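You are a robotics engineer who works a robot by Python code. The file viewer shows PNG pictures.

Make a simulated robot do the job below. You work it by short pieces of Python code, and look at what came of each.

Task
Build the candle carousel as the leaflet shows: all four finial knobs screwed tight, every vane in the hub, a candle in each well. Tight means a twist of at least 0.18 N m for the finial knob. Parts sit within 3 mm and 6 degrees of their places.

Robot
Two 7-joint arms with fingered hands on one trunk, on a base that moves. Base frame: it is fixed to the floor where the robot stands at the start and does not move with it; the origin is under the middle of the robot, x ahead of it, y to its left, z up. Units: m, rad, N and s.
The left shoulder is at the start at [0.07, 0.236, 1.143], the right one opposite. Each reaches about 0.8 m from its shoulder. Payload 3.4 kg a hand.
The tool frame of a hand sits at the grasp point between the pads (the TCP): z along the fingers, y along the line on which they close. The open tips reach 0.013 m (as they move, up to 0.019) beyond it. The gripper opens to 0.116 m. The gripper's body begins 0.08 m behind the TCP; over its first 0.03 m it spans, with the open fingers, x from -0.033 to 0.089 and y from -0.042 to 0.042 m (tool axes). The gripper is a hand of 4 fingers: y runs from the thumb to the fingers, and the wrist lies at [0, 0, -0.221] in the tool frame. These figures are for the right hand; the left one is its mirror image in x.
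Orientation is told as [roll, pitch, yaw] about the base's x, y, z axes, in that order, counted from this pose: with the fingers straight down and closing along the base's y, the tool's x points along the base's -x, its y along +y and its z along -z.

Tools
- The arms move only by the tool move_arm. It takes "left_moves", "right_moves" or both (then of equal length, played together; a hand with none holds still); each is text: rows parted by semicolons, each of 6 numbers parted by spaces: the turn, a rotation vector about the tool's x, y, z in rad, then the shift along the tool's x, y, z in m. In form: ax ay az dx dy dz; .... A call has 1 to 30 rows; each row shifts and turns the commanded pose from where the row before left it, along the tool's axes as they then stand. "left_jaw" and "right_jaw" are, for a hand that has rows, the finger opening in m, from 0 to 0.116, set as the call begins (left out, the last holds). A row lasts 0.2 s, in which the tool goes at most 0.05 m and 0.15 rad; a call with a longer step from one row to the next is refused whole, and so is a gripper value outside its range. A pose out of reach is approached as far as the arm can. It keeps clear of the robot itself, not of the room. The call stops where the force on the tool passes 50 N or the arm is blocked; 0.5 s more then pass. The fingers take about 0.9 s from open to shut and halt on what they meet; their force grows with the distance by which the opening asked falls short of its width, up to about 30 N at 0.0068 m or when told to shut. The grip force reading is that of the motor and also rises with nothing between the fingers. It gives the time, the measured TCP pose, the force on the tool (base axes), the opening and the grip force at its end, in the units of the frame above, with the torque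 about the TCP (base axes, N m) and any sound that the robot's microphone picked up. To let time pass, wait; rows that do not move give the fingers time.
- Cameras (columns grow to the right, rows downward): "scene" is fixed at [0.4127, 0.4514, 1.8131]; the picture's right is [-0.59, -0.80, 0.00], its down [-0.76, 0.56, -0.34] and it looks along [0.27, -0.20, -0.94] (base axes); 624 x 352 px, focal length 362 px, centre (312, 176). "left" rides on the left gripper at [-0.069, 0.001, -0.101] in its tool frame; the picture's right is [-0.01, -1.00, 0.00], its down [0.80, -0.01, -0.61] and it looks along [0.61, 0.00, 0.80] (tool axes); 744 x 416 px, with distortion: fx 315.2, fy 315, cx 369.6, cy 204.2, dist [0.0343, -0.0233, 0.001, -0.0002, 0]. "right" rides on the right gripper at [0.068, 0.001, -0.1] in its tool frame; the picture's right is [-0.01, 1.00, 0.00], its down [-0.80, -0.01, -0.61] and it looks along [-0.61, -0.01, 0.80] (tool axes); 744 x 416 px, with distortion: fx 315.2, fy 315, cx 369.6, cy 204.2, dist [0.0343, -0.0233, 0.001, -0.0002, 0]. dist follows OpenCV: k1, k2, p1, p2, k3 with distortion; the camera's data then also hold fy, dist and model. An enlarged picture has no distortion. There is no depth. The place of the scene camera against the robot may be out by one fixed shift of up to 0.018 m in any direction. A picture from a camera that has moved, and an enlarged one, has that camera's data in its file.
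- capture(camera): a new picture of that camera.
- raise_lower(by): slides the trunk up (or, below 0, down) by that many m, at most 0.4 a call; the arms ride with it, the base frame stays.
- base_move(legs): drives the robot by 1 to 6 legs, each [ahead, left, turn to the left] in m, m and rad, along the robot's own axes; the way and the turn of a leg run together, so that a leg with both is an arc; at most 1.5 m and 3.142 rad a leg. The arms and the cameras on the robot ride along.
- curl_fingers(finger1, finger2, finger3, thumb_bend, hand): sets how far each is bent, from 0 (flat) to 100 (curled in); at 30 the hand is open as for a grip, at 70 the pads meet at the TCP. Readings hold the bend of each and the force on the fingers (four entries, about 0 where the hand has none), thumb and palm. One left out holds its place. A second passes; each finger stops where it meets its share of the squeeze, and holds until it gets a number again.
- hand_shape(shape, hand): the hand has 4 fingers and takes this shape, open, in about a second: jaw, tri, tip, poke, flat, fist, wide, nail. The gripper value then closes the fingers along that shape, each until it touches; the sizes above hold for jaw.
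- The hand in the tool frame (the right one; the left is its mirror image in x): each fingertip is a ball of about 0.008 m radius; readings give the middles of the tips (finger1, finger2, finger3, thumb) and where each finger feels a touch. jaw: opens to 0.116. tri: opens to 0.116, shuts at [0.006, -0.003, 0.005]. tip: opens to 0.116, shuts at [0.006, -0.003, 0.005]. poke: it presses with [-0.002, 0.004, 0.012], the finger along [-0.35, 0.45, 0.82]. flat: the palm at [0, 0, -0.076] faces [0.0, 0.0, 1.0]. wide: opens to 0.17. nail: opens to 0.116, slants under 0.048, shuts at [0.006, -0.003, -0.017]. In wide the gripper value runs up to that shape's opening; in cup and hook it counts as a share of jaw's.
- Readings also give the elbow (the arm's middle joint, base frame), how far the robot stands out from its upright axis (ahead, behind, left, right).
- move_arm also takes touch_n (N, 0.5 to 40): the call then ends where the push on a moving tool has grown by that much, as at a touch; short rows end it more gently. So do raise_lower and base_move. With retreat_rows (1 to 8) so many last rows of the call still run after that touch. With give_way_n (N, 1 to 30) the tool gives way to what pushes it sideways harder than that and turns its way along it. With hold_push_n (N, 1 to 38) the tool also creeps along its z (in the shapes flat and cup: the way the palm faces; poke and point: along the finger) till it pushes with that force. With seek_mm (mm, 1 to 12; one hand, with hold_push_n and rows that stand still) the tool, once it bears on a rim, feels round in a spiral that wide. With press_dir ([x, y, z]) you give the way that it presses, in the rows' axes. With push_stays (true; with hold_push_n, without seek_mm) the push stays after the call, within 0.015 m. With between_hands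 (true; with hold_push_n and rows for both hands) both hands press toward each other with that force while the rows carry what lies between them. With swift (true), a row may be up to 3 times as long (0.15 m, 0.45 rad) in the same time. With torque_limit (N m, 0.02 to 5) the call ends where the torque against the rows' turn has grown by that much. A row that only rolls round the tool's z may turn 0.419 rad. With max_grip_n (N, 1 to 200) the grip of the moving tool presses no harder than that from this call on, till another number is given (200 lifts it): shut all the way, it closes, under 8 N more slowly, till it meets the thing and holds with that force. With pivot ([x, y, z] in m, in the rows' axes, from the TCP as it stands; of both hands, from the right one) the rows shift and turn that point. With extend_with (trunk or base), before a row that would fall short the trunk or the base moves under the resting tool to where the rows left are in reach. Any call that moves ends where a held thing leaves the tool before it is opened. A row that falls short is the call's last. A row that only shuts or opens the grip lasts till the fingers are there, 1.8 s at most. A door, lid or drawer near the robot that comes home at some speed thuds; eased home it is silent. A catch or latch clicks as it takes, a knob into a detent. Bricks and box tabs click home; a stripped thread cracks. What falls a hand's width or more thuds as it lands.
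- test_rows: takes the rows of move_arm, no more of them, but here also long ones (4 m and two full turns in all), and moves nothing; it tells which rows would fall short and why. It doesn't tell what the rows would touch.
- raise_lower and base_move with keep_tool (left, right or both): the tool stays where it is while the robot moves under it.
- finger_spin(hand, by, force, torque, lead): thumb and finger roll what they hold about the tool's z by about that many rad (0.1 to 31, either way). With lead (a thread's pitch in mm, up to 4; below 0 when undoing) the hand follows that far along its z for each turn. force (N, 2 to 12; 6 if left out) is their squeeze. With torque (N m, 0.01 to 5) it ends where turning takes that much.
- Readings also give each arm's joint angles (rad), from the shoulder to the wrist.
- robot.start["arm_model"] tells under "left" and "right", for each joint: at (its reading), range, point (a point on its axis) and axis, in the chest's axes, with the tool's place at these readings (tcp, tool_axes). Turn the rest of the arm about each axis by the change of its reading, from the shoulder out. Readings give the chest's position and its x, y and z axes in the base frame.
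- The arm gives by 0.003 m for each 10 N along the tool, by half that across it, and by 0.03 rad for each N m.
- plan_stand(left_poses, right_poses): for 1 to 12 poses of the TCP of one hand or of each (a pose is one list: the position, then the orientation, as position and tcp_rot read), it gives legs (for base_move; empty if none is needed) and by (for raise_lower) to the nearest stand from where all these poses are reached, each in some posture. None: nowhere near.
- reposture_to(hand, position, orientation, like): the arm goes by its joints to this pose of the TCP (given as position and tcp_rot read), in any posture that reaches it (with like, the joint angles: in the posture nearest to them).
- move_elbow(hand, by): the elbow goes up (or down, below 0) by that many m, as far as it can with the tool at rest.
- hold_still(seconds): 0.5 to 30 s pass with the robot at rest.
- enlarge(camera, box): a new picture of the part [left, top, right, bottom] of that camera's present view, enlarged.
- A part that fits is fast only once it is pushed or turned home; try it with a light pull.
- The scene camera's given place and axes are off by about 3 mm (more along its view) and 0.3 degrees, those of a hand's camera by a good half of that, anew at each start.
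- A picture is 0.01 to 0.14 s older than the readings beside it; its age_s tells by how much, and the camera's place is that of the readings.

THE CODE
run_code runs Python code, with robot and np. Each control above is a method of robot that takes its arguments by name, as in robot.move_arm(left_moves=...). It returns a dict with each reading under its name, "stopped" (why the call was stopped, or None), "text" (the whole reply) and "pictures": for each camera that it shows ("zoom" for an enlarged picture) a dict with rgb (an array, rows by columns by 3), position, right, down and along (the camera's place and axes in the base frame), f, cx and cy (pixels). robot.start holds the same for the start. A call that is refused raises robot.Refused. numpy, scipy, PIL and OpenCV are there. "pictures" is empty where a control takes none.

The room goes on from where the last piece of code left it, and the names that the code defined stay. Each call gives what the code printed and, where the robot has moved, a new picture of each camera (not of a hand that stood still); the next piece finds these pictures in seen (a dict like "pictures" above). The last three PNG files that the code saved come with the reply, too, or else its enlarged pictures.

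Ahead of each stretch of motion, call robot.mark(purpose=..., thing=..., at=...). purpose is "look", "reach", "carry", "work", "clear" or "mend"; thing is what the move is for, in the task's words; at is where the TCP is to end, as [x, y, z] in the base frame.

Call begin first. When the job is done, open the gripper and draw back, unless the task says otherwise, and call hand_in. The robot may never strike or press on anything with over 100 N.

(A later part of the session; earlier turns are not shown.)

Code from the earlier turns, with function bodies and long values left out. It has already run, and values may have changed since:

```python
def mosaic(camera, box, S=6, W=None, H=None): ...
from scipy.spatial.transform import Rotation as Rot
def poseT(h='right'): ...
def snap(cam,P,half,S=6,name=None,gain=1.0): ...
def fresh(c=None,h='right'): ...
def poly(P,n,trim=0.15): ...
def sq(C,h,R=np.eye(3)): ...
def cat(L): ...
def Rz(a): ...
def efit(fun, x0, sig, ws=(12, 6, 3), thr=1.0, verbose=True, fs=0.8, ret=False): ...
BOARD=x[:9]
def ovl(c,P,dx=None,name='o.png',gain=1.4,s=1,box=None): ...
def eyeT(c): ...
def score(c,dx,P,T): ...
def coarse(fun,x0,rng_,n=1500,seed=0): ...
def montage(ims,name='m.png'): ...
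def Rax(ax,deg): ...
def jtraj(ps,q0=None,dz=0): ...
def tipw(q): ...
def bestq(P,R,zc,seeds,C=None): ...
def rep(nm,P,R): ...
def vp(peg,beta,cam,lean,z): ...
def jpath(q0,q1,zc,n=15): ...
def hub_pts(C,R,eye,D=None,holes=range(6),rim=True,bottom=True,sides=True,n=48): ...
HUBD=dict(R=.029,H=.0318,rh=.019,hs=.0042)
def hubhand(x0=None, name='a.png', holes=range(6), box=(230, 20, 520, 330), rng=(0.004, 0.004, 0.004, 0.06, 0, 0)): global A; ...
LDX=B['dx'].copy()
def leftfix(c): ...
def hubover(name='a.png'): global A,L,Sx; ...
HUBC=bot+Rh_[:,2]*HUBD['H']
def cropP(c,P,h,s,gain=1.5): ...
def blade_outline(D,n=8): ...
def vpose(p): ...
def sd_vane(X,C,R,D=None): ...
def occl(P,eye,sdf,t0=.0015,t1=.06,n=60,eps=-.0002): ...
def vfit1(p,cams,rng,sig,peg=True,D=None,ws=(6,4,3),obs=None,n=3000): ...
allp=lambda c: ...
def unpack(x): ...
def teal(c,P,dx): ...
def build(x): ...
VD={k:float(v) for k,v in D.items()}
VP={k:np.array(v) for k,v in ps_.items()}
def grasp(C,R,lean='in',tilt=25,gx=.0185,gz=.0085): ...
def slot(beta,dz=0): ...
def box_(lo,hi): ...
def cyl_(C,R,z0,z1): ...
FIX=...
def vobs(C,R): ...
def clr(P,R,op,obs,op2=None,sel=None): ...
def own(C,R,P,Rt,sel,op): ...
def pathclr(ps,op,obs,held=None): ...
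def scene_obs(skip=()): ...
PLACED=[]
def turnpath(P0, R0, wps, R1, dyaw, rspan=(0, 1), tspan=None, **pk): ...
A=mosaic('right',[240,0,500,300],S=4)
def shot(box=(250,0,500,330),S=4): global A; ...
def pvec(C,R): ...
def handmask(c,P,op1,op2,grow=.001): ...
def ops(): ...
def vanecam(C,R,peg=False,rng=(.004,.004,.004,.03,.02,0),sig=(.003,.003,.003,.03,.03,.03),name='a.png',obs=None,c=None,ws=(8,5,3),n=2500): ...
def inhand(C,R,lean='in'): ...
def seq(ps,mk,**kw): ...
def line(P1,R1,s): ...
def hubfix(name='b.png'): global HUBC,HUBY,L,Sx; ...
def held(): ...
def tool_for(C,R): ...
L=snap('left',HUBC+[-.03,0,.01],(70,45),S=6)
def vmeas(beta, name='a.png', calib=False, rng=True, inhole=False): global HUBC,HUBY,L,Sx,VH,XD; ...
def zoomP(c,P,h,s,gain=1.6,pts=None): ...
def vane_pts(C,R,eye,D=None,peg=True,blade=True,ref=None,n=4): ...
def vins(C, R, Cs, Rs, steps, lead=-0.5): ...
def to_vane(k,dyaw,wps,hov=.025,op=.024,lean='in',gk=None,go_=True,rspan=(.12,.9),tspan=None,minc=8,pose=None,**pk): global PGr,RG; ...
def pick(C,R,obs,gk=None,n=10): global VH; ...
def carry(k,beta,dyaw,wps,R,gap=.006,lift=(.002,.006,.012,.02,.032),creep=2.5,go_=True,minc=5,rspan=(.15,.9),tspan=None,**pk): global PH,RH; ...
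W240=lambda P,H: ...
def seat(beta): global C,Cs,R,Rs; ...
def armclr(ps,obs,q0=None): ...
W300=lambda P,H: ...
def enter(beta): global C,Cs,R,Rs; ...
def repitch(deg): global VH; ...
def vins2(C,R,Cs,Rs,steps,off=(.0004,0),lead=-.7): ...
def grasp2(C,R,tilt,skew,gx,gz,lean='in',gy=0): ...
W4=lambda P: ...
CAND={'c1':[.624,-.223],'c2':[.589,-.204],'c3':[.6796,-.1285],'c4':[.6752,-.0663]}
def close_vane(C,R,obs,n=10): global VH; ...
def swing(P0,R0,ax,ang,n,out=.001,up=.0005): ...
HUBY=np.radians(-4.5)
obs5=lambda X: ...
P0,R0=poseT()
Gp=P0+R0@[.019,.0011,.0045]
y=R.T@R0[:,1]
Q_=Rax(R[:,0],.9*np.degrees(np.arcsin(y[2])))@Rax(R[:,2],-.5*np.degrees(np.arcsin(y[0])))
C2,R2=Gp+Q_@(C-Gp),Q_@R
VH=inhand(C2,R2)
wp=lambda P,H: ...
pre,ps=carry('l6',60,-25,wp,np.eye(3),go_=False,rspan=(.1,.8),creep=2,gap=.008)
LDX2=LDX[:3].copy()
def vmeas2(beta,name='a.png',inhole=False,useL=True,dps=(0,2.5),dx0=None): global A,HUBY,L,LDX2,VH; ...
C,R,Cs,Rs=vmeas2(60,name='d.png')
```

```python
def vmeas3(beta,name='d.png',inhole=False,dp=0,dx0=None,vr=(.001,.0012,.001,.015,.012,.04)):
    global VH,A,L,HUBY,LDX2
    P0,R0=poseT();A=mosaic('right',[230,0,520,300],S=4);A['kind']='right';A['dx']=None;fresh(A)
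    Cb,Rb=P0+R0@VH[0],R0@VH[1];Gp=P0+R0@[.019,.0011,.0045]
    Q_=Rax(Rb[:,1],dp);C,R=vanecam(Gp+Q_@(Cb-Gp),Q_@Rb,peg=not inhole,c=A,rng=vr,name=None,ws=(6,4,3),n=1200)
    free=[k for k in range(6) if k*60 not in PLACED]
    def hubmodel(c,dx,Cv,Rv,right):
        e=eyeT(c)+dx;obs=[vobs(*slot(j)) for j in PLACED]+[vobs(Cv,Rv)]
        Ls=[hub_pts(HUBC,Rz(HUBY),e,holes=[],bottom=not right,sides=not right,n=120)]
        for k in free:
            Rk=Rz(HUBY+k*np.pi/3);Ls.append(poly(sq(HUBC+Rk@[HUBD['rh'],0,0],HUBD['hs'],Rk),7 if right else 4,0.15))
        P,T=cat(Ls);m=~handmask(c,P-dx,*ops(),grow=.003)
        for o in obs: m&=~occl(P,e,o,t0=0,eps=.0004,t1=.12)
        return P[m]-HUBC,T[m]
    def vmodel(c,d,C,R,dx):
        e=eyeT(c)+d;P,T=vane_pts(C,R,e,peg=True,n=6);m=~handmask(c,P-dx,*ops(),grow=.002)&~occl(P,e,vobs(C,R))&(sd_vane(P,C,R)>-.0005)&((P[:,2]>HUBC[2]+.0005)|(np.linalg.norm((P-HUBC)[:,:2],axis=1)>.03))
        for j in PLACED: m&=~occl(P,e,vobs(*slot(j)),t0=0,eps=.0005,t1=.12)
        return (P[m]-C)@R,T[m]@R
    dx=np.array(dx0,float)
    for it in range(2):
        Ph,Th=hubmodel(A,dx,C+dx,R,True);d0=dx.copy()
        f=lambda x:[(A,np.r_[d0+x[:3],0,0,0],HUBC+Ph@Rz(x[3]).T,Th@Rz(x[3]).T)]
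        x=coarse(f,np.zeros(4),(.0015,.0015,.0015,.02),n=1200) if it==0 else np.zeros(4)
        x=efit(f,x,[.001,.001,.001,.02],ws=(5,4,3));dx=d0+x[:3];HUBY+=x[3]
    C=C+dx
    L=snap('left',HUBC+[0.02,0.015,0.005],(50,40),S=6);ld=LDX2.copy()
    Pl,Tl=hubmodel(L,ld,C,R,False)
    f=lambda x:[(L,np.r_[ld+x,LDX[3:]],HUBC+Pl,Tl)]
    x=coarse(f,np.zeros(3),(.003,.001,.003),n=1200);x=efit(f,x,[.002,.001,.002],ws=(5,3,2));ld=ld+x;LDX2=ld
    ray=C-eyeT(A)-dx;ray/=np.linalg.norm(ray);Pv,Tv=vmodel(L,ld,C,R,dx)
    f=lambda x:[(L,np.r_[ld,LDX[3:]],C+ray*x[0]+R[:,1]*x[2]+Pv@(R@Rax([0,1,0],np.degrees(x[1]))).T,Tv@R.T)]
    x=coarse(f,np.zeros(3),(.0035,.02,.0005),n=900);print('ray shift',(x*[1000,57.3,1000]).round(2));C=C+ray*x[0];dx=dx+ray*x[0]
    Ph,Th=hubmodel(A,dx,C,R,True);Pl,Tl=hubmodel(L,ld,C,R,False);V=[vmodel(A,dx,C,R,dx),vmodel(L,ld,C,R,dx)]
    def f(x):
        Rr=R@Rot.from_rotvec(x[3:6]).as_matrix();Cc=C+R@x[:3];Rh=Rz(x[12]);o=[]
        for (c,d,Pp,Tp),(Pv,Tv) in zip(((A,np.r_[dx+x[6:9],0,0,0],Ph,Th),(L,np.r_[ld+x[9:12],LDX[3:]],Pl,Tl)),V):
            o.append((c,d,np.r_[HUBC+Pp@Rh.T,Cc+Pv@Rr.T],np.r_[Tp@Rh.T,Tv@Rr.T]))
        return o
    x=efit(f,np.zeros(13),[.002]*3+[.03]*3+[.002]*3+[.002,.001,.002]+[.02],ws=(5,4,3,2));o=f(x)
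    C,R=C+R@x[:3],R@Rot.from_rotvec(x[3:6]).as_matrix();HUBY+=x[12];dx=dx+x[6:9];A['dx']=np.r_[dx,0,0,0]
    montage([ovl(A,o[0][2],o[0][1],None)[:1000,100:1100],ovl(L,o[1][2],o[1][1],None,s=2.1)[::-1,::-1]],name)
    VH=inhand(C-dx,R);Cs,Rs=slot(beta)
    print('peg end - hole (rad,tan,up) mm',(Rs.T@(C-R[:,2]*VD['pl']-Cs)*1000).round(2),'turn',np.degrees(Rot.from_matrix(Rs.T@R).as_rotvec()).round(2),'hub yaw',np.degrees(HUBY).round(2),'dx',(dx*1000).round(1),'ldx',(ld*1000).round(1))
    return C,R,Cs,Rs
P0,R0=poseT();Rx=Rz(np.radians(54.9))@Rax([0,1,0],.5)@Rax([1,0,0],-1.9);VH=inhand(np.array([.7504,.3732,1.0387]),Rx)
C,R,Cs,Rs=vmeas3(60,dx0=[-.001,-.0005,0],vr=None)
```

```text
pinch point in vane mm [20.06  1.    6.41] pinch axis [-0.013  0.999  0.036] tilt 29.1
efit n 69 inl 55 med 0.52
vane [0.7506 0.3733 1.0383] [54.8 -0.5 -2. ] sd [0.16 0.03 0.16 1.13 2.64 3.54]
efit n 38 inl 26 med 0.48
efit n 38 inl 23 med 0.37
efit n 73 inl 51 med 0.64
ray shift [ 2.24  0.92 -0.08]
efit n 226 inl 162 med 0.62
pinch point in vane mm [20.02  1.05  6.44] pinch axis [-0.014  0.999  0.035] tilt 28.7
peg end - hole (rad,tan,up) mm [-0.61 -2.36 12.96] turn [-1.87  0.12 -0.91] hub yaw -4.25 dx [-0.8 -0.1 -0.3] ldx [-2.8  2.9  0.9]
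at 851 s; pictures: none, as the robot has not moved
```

View /workdir/runs/start0/d.png

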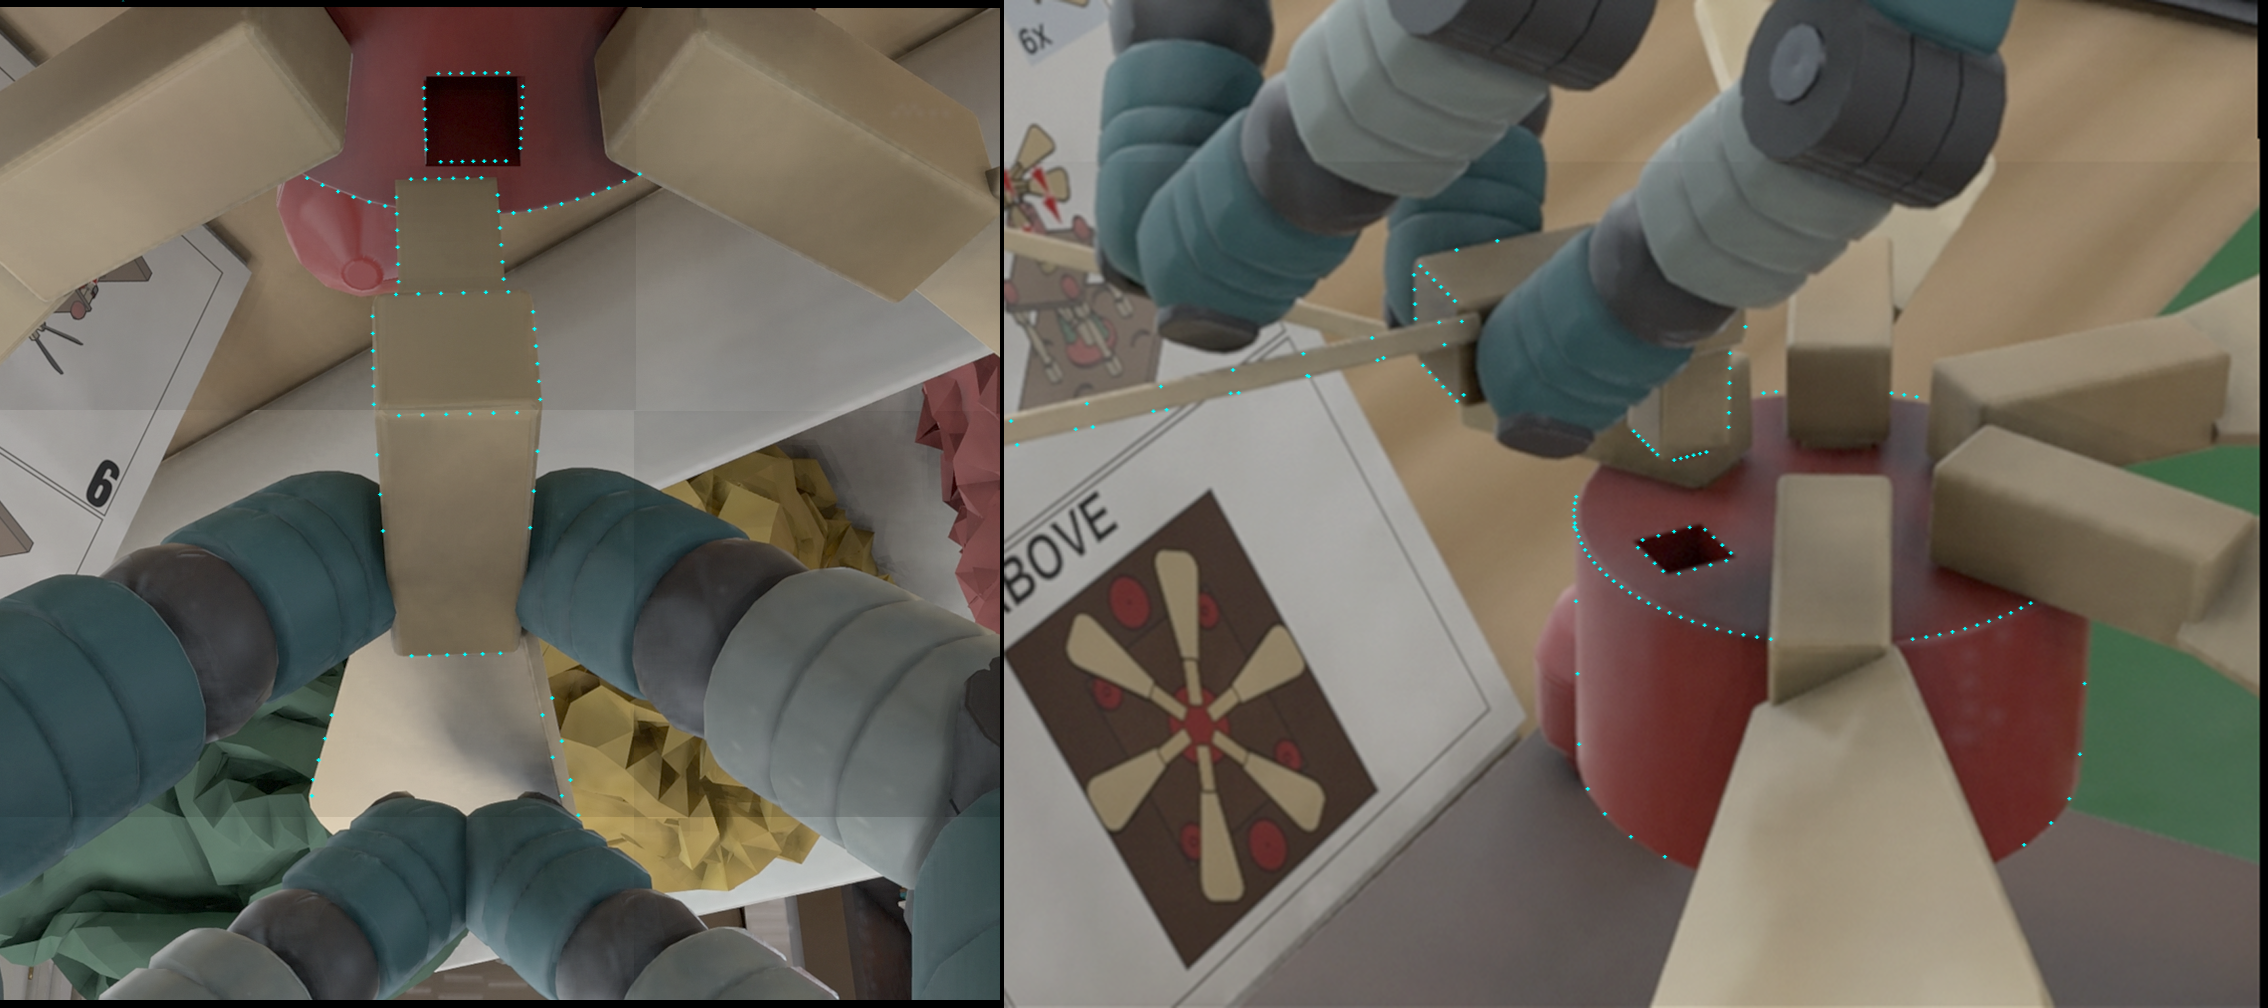

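```python
z=(Rs.T@(C-R[:,2]*VD['pl']-Cs))[2];z1=.003
seq(vins2(C,R,Cs,Rs,[(.4,z-(z-z1)*.15),(.8,z-(z-z1)*.42),(1,z-(z-z1)*.72),(1,z-(z-z1)*.93),(1,z1)],off=(.0006,0),lead=-.8),('carry','vane'))
C,R,Cs,Rs=vmeas3(60,dx0=A['dx'][:3],vr=(.0005,.0012,.0005,.015,.008,.04))
```

```text
right uvz [0.769  0.4018 1.0473] rpy [  2.6 -29.7  54.9] w 0.0062 gf 12.1 F [ 0.8 -0.5  0.7] M [-0.01, -0.01, 0.03] ff [11.1, 0.0, 0.0, 0.0, 11.1, 0.0] q [ 1.7   0.32 -1.58  1.85 -1.7   1.11  2.19] zc 1.2024 t 852.5 stop None
  >> right_touch: [[0.0186, 0.0043, 0.0039], -, -, [0.0194, -0.0072, 0.0042]]
efit n 49 inl 34 med 0.44
vane [0.7504 0.3746 1.0259] [55.7 -1.3  0.4] sd [0.35 0.03 0.42 1.49 5.9  3.66]
efit n 25 inl 12 med 1.26
efit n 15 inl 13 med 0.52
efit n 50 inl 31 med 0.5
ray shift [ 0.61 -0.78 -0.5 ]
efit n 173 inl 110 med 0.72
pinch point in vane mm [21.4   0.97  7.55] pinch axis [-0.007  0.999  0.035] tilt 28.2
peg end - hole (rad,tan,up) mm [-1.21 -1.18  2.05] turn [ 0.28 -1.49  0.93] hub yaw -5.3 dx [-1.5 -1.8  1.1] ldx [-2.7  2.7  0.7]
at 852 s; pictures: scene, right
```

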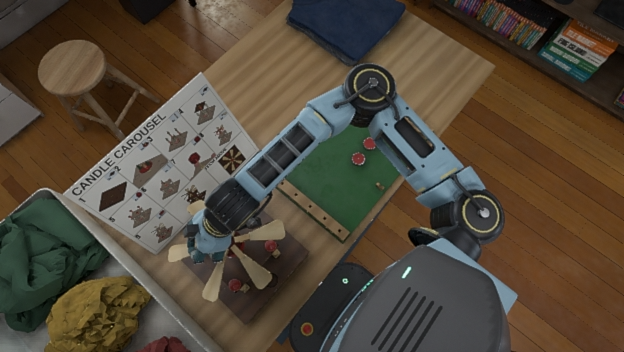

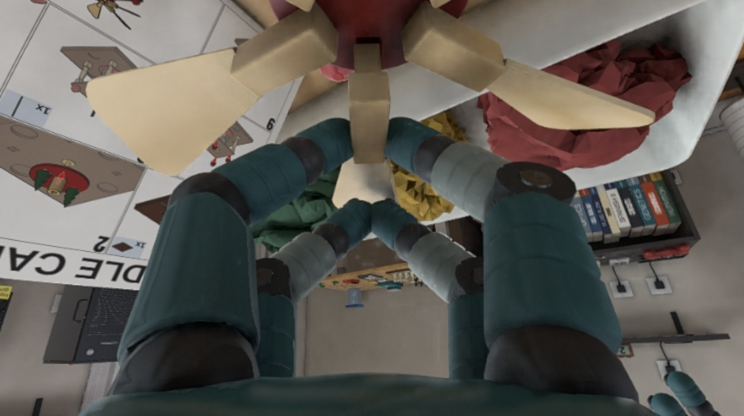

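View /workdir/runs/start0/d.png

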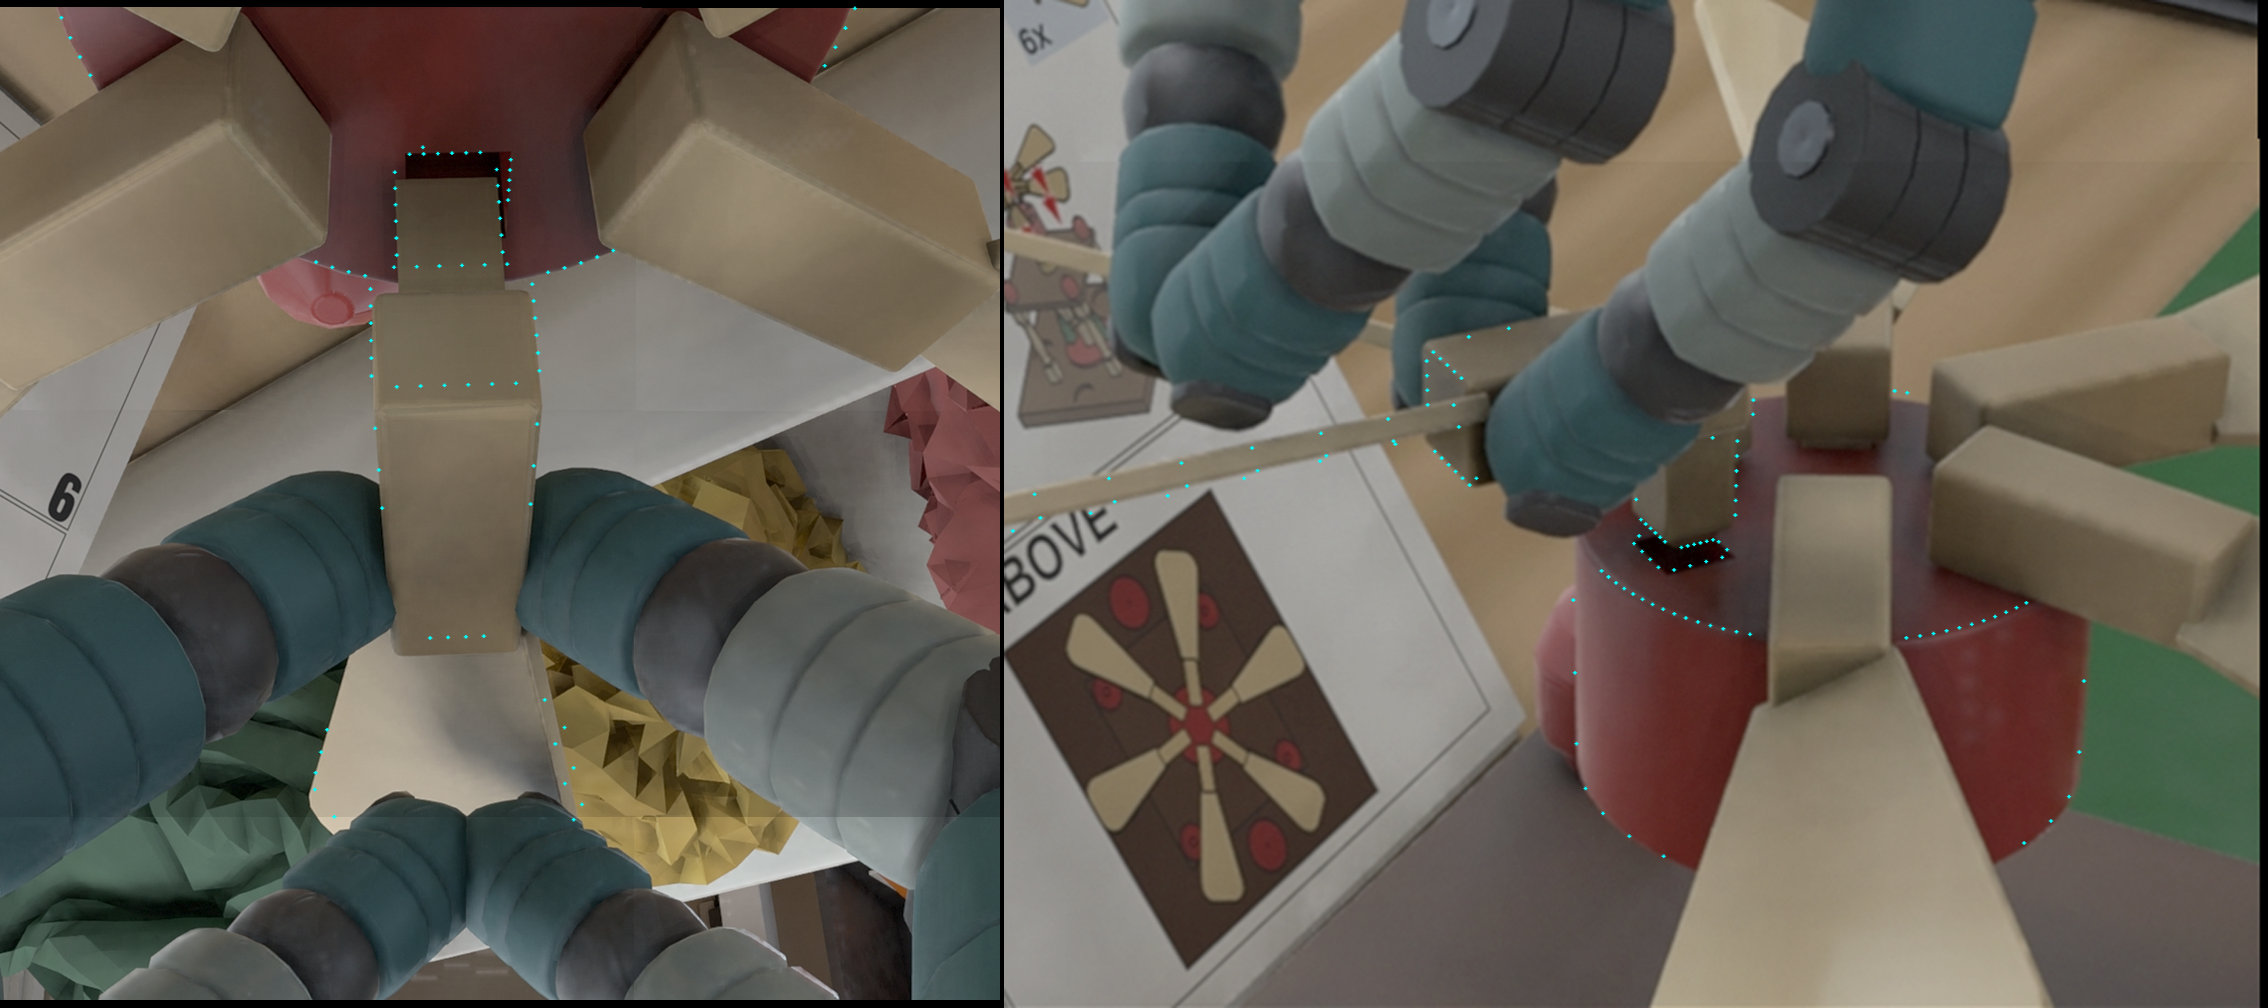

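```python
Rv=VH[1]@Rax([0,1,0],.5)   # vane axes in the tool
Gt=np.array([.019,.0011,.0045]);VH=(Gt-Rv@[.02002,.00105,.00644],Rv)
C,R,Cs,Rs=vmeas3(60,dx0=[-.0012,-.0012,.0006],vr=None)
```

```text
efit n 69 inl 54 med 0.53
vane [0.7509 0.3754 1.0274] [55.2 -1.5  0.1] sd [0.17 0.03 0.17 1.16 2.86 3.58]
efit n 33 inl 22 med 0.55
efit n 31 inl 21 med 0.58
efit n 54 inl 34 med 0.45
ray shift [0.54 0.62 0.32]
efit n 201 inl 135 med 0.65
pinch point in vane mm [19.95  1.05  6.58] pinch axis [-0.015  0.999  0.036] tilt 28.4
peg end - hole (rad,tan,up) mm [-0.12 -0.99  3.32] turn [ 0.19 -1.3   0.41] hub yaw -5.18 dx [-1.8 -1.9  1.3] ldx [-2.9  3.   0.9]
at 852 s; pictures: none, as the robot has not moved
```

View /workdir/runs/start0/d.png

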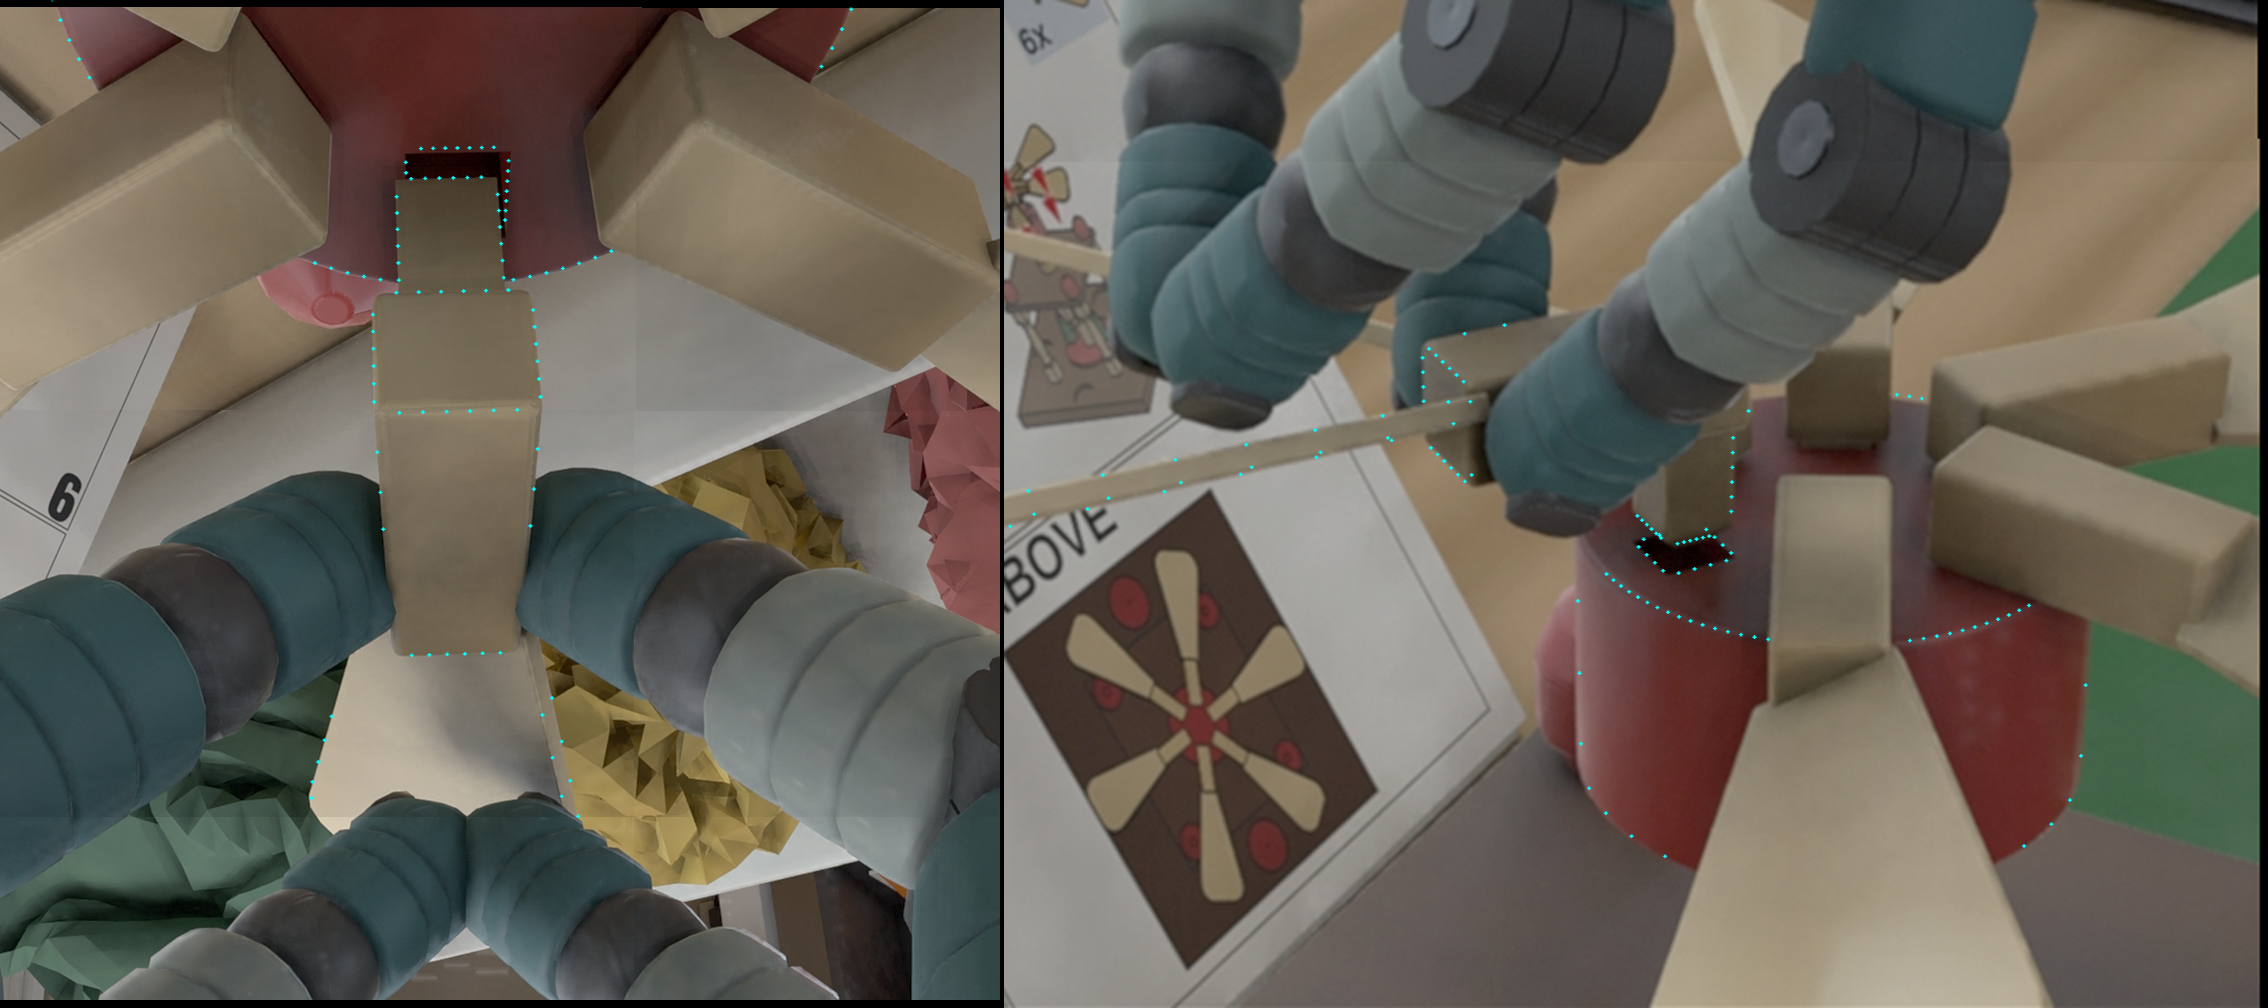

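```python
z=(Rs.T@(C-R[:,2]*VD['pl']-Cs))[2]
seq(vins2(C,R,Cs,Rs,[(.6,z-.0003),(1,z-.001),(1,.001),(1,-.0002),(1,-.0016),(1,-.0035)],off=(.0007,0),lead=-1),('carry','vane'),touch_n=3)
C,R,Cs,Rs=vmeas3(60,inhole=True,dx0=A['dx'][:3],vr=(.0003,.0012,.0003,.015,.005,.04))
```

```text
right uvz [0.7675 0.4055 1.04  ] rpy [  2.6 -29.5  54.7] w 0.0062 gf 12.0 F [ 0.4 -0.7 -0.2] M [-0.05, -0.01, 0.03] ff [11.1, 0.0, 0.0, 0.0, 11.1, 0.1] q [ 1.69  0.31 -1.59  1.84 -1.72  1.1   2.2 ] zc 1.2024 t 854.1 stop None
  >> right_touch: [[0.0186, 0.005, 0.0041], -, -, [0.0188, -0.0065, 0.004]]
efit n 17 inl 11 med 0.59
vane [0.7492 0.3771 1.0191] [54.5 -1.  -2. ] sd [ 1.02  0.12  1.09  2.05  5.7  13.51]
efit n 23 inl 20 med 0.33
efit n 32 inl 23 med 0.47
efit n 37 inl 27 med 0.51
ray shift [-1.7   1.13 -0.49]
efit n 119 inl 81 med 0.71
pinch point in vane mm [20.52  0.24  7.48] pinch axis [-0.021  0.999  0.046] tilt 28.7
peg end - hole (rad,tan,up) mm [-0.17  0.98 -3.98] turn [-0.43 -0.83 -2.2 ] hub yaw -2.95 dx [-2.3 -1.   1.4] ldx [-2.7  1.9  0.9]
at 854 s; pictures: scene, right
```

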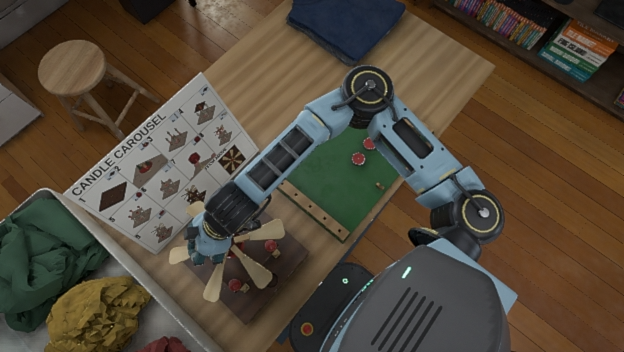

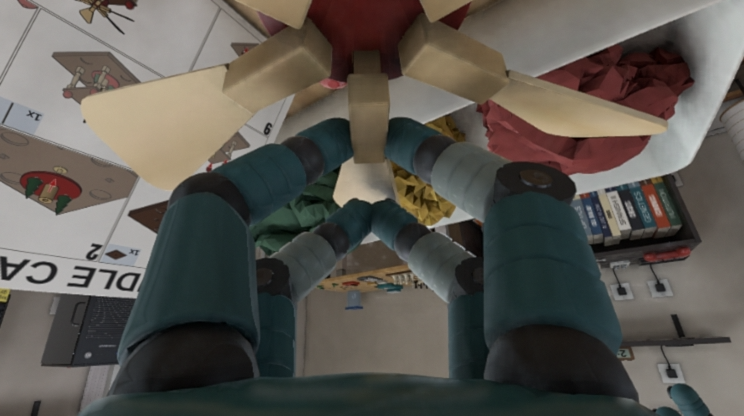

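View /workdir/runs/start0/d.png

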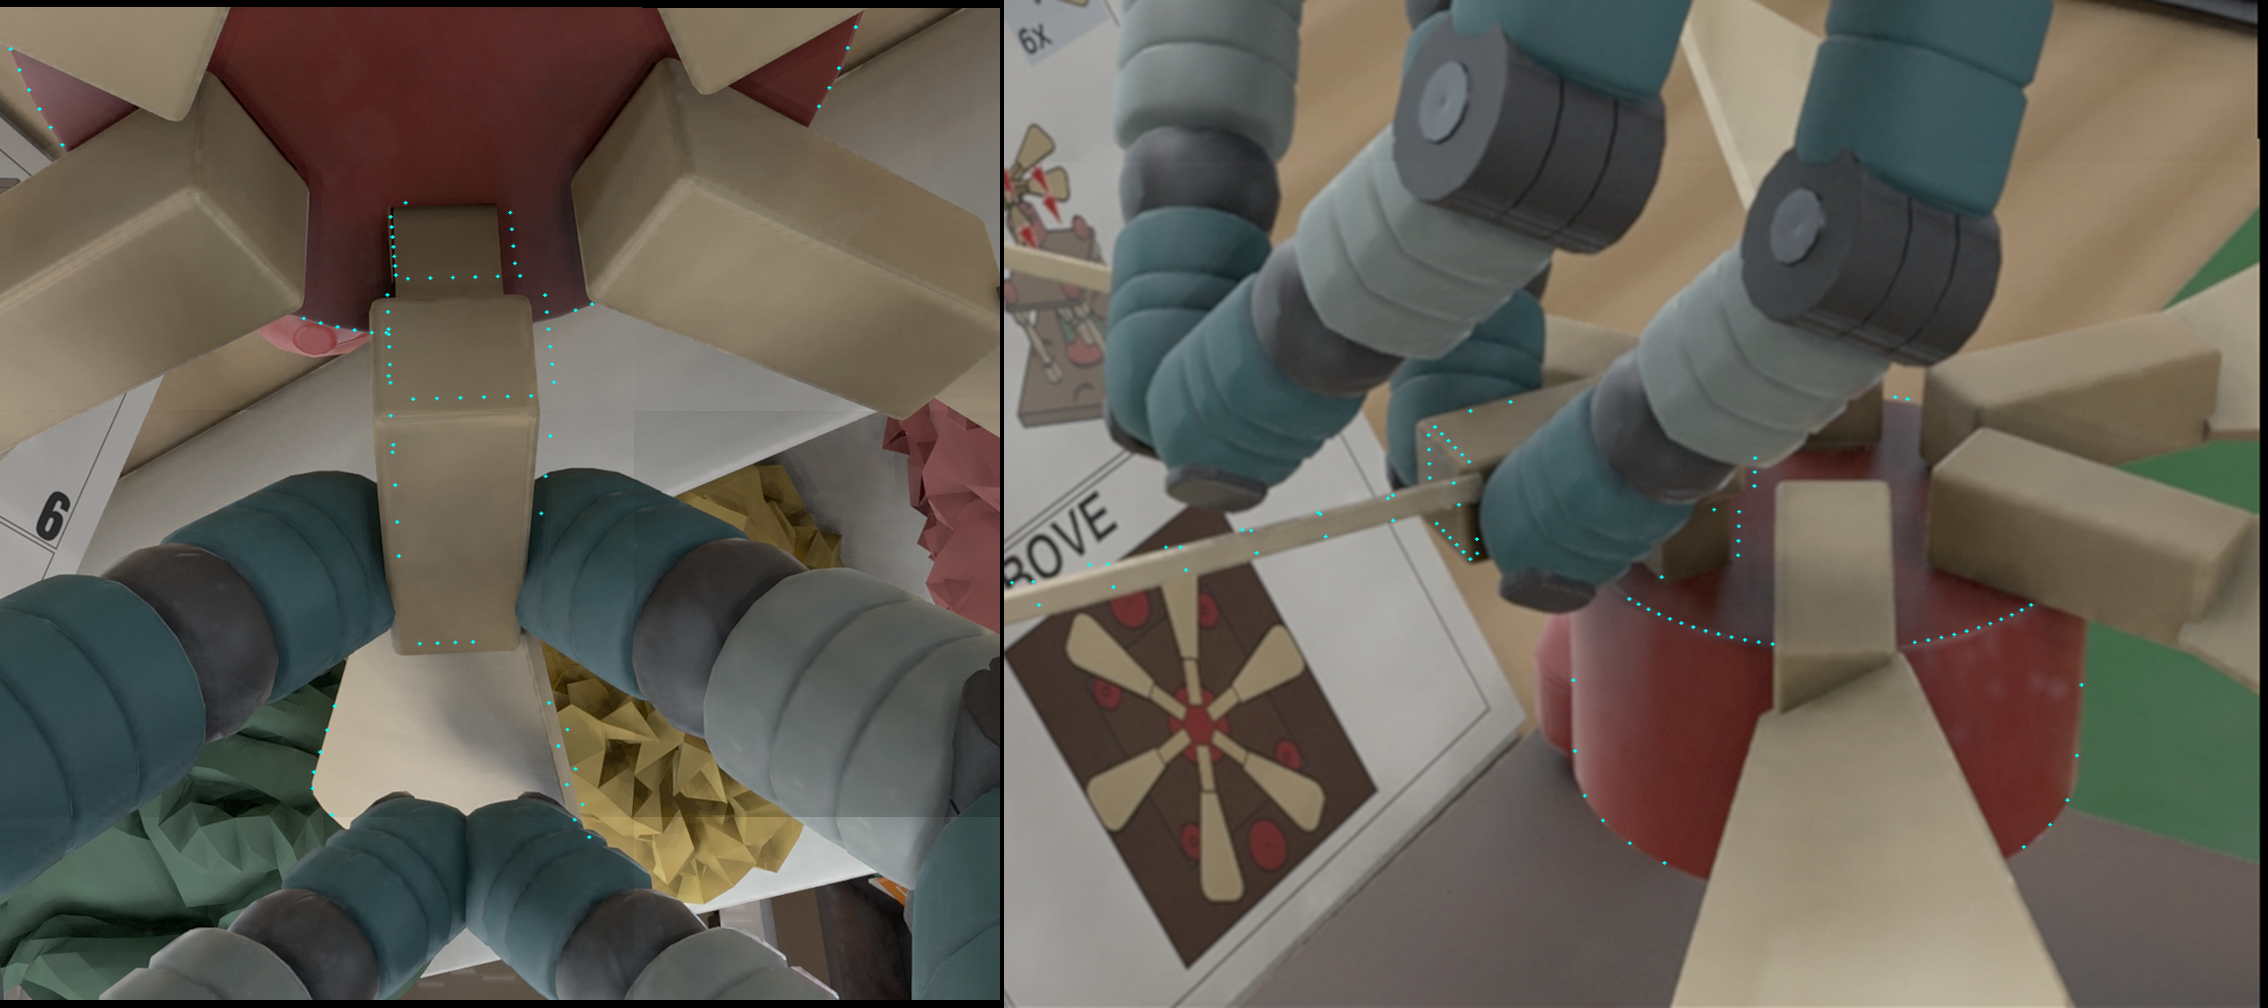

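```python
P0,R0=poseT();d=-Rs[:,0]*.0003+[0,0,-.0104]
lat=d*[1,1,0];ps=[(P0+lat*a+d*[0,0,1]*b,R0) for a,b in((.6,.12),(1,.35),(1,.62),(1,.84),(1,.96),(1,1))]
seq(ps,('work','vane'),touch_n=3)
A=mosaic('right',[230,0,520,300],S=4);L=snap('left',HUBC+[0.02,0.015,0.005],(50,40),S=6)
montage([ovl(A,np.zeros((1,3)),None,None)[:1000,100:1100] if 'kind' in A else A['rgb'][:1000,100:1100],ovl(L,HUBC[None]+9,None,None,s=2.1)[::-1,::-1]],'d.png')
```

```text
right uvz [0.7681 0.4033 1.0306] rpy [  2.7 -29.5  54.3] w 0.0062 gf 11.7 F [-0.2 -0.3  1. ] M [-0.01, 0.0, 0.0] ff [11.2, 0.0, 0.0, 0.0, 11.2, 0.0] q [ 1.68  0.31 -1.61  1.85 -1.74  1.09  2.22] zc 1.2024 t 855.5 stop None
  >> right_touch: [[0.0192, 0.0044, 0.0039], -, -, [0.0192, -0.0072, 0.0041]]
at 855 s; pictures: scene, right
```

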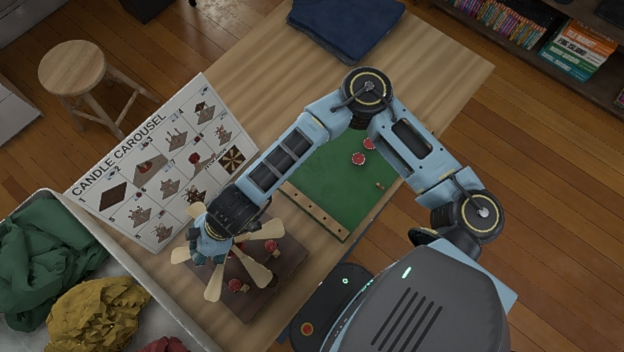

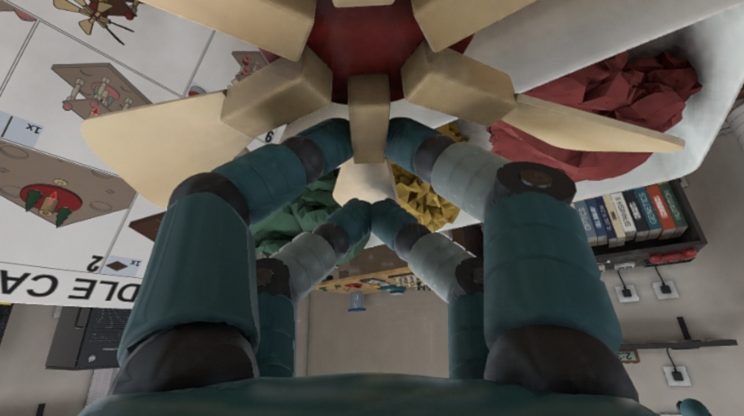

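View /workdir/runs/start0/d.png

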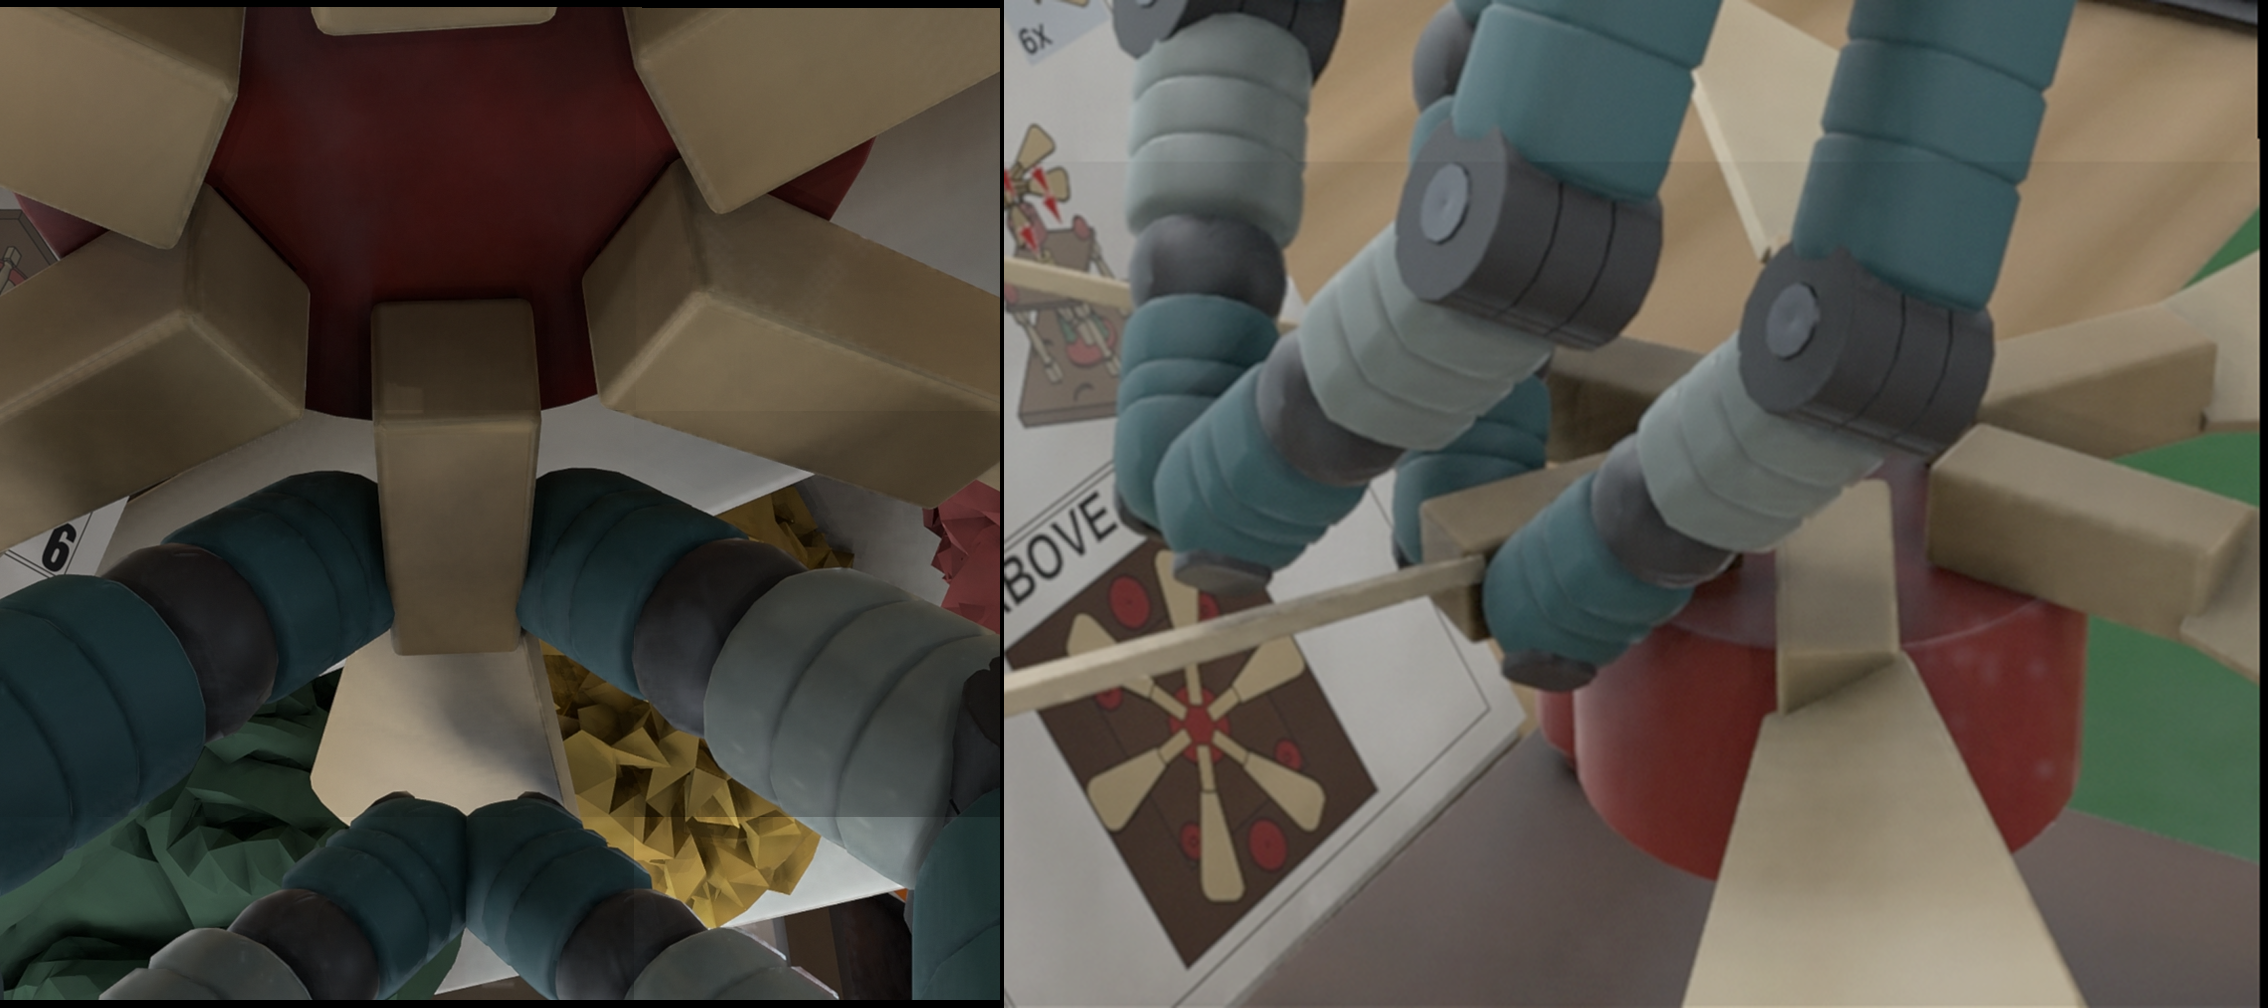

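```python
PLACED.append(60);VP.pop('l6',None);HUBY=np.radians(-3.5)
print(BOARD,CAND,list(FIX))
Rb=Rz(BOARD[3]);WELL={k:np.r_[BOARD[:2],BOARD[2]]+Rb@[a*BOARD[4],b*BOARD[4],0] for k,(a,b) in dict(far=(1,0),near=(-1,0),left=(0,1),right=(0,-1)).items()};print(WELL)
Lw=snap('left',WELL['left'],(45,35),S=6);Sw=snap('scene',WELL['left'],(20,20),S=6);Sc=snap('scene',[.64,-.15,.8],(45,35),S=6)
montage([ovl(Lw,HUBC[None]+9,None,None,s=1.8,gain=1.8)[::-1,::-1],ovl(Sw,HUBC[None]+9,None,None,s=3,gain=1.8),ovl(Sc,HUBC[None]+9,None,None,s=1.8)],'e.png')
```

```text
[ 0.7376  0.3608  0.8024 -0.0204  0.0601  0.0062  0.0981  0.0195  0.125 ] {'c1': [0.624, -0.223], 'c2': [0.589, -0.204], 'c3': [0.6796, -0.1285], 'c4': [0.6752, -0.0663]} ['mat', 'vrack', 'crack', 'hub', 'plate', 'board', 'knob0', 'col0', 'knob1', 'col1', 'knob2', 'col2', 'knob3', 'col3', 'c1', 'c2', 'c3', 'c4']
{'far': array([0.7977, 0.3595, 0.8024]), 'near': array([0.6775, 0.362 , 0.8024]), 'left': array([0.7388, 0.4208, 0.8024]), 'right': array([0.7364, 0.3007, 0.8024])}
at 855 s; pictures: none, as the robot has not moved
```

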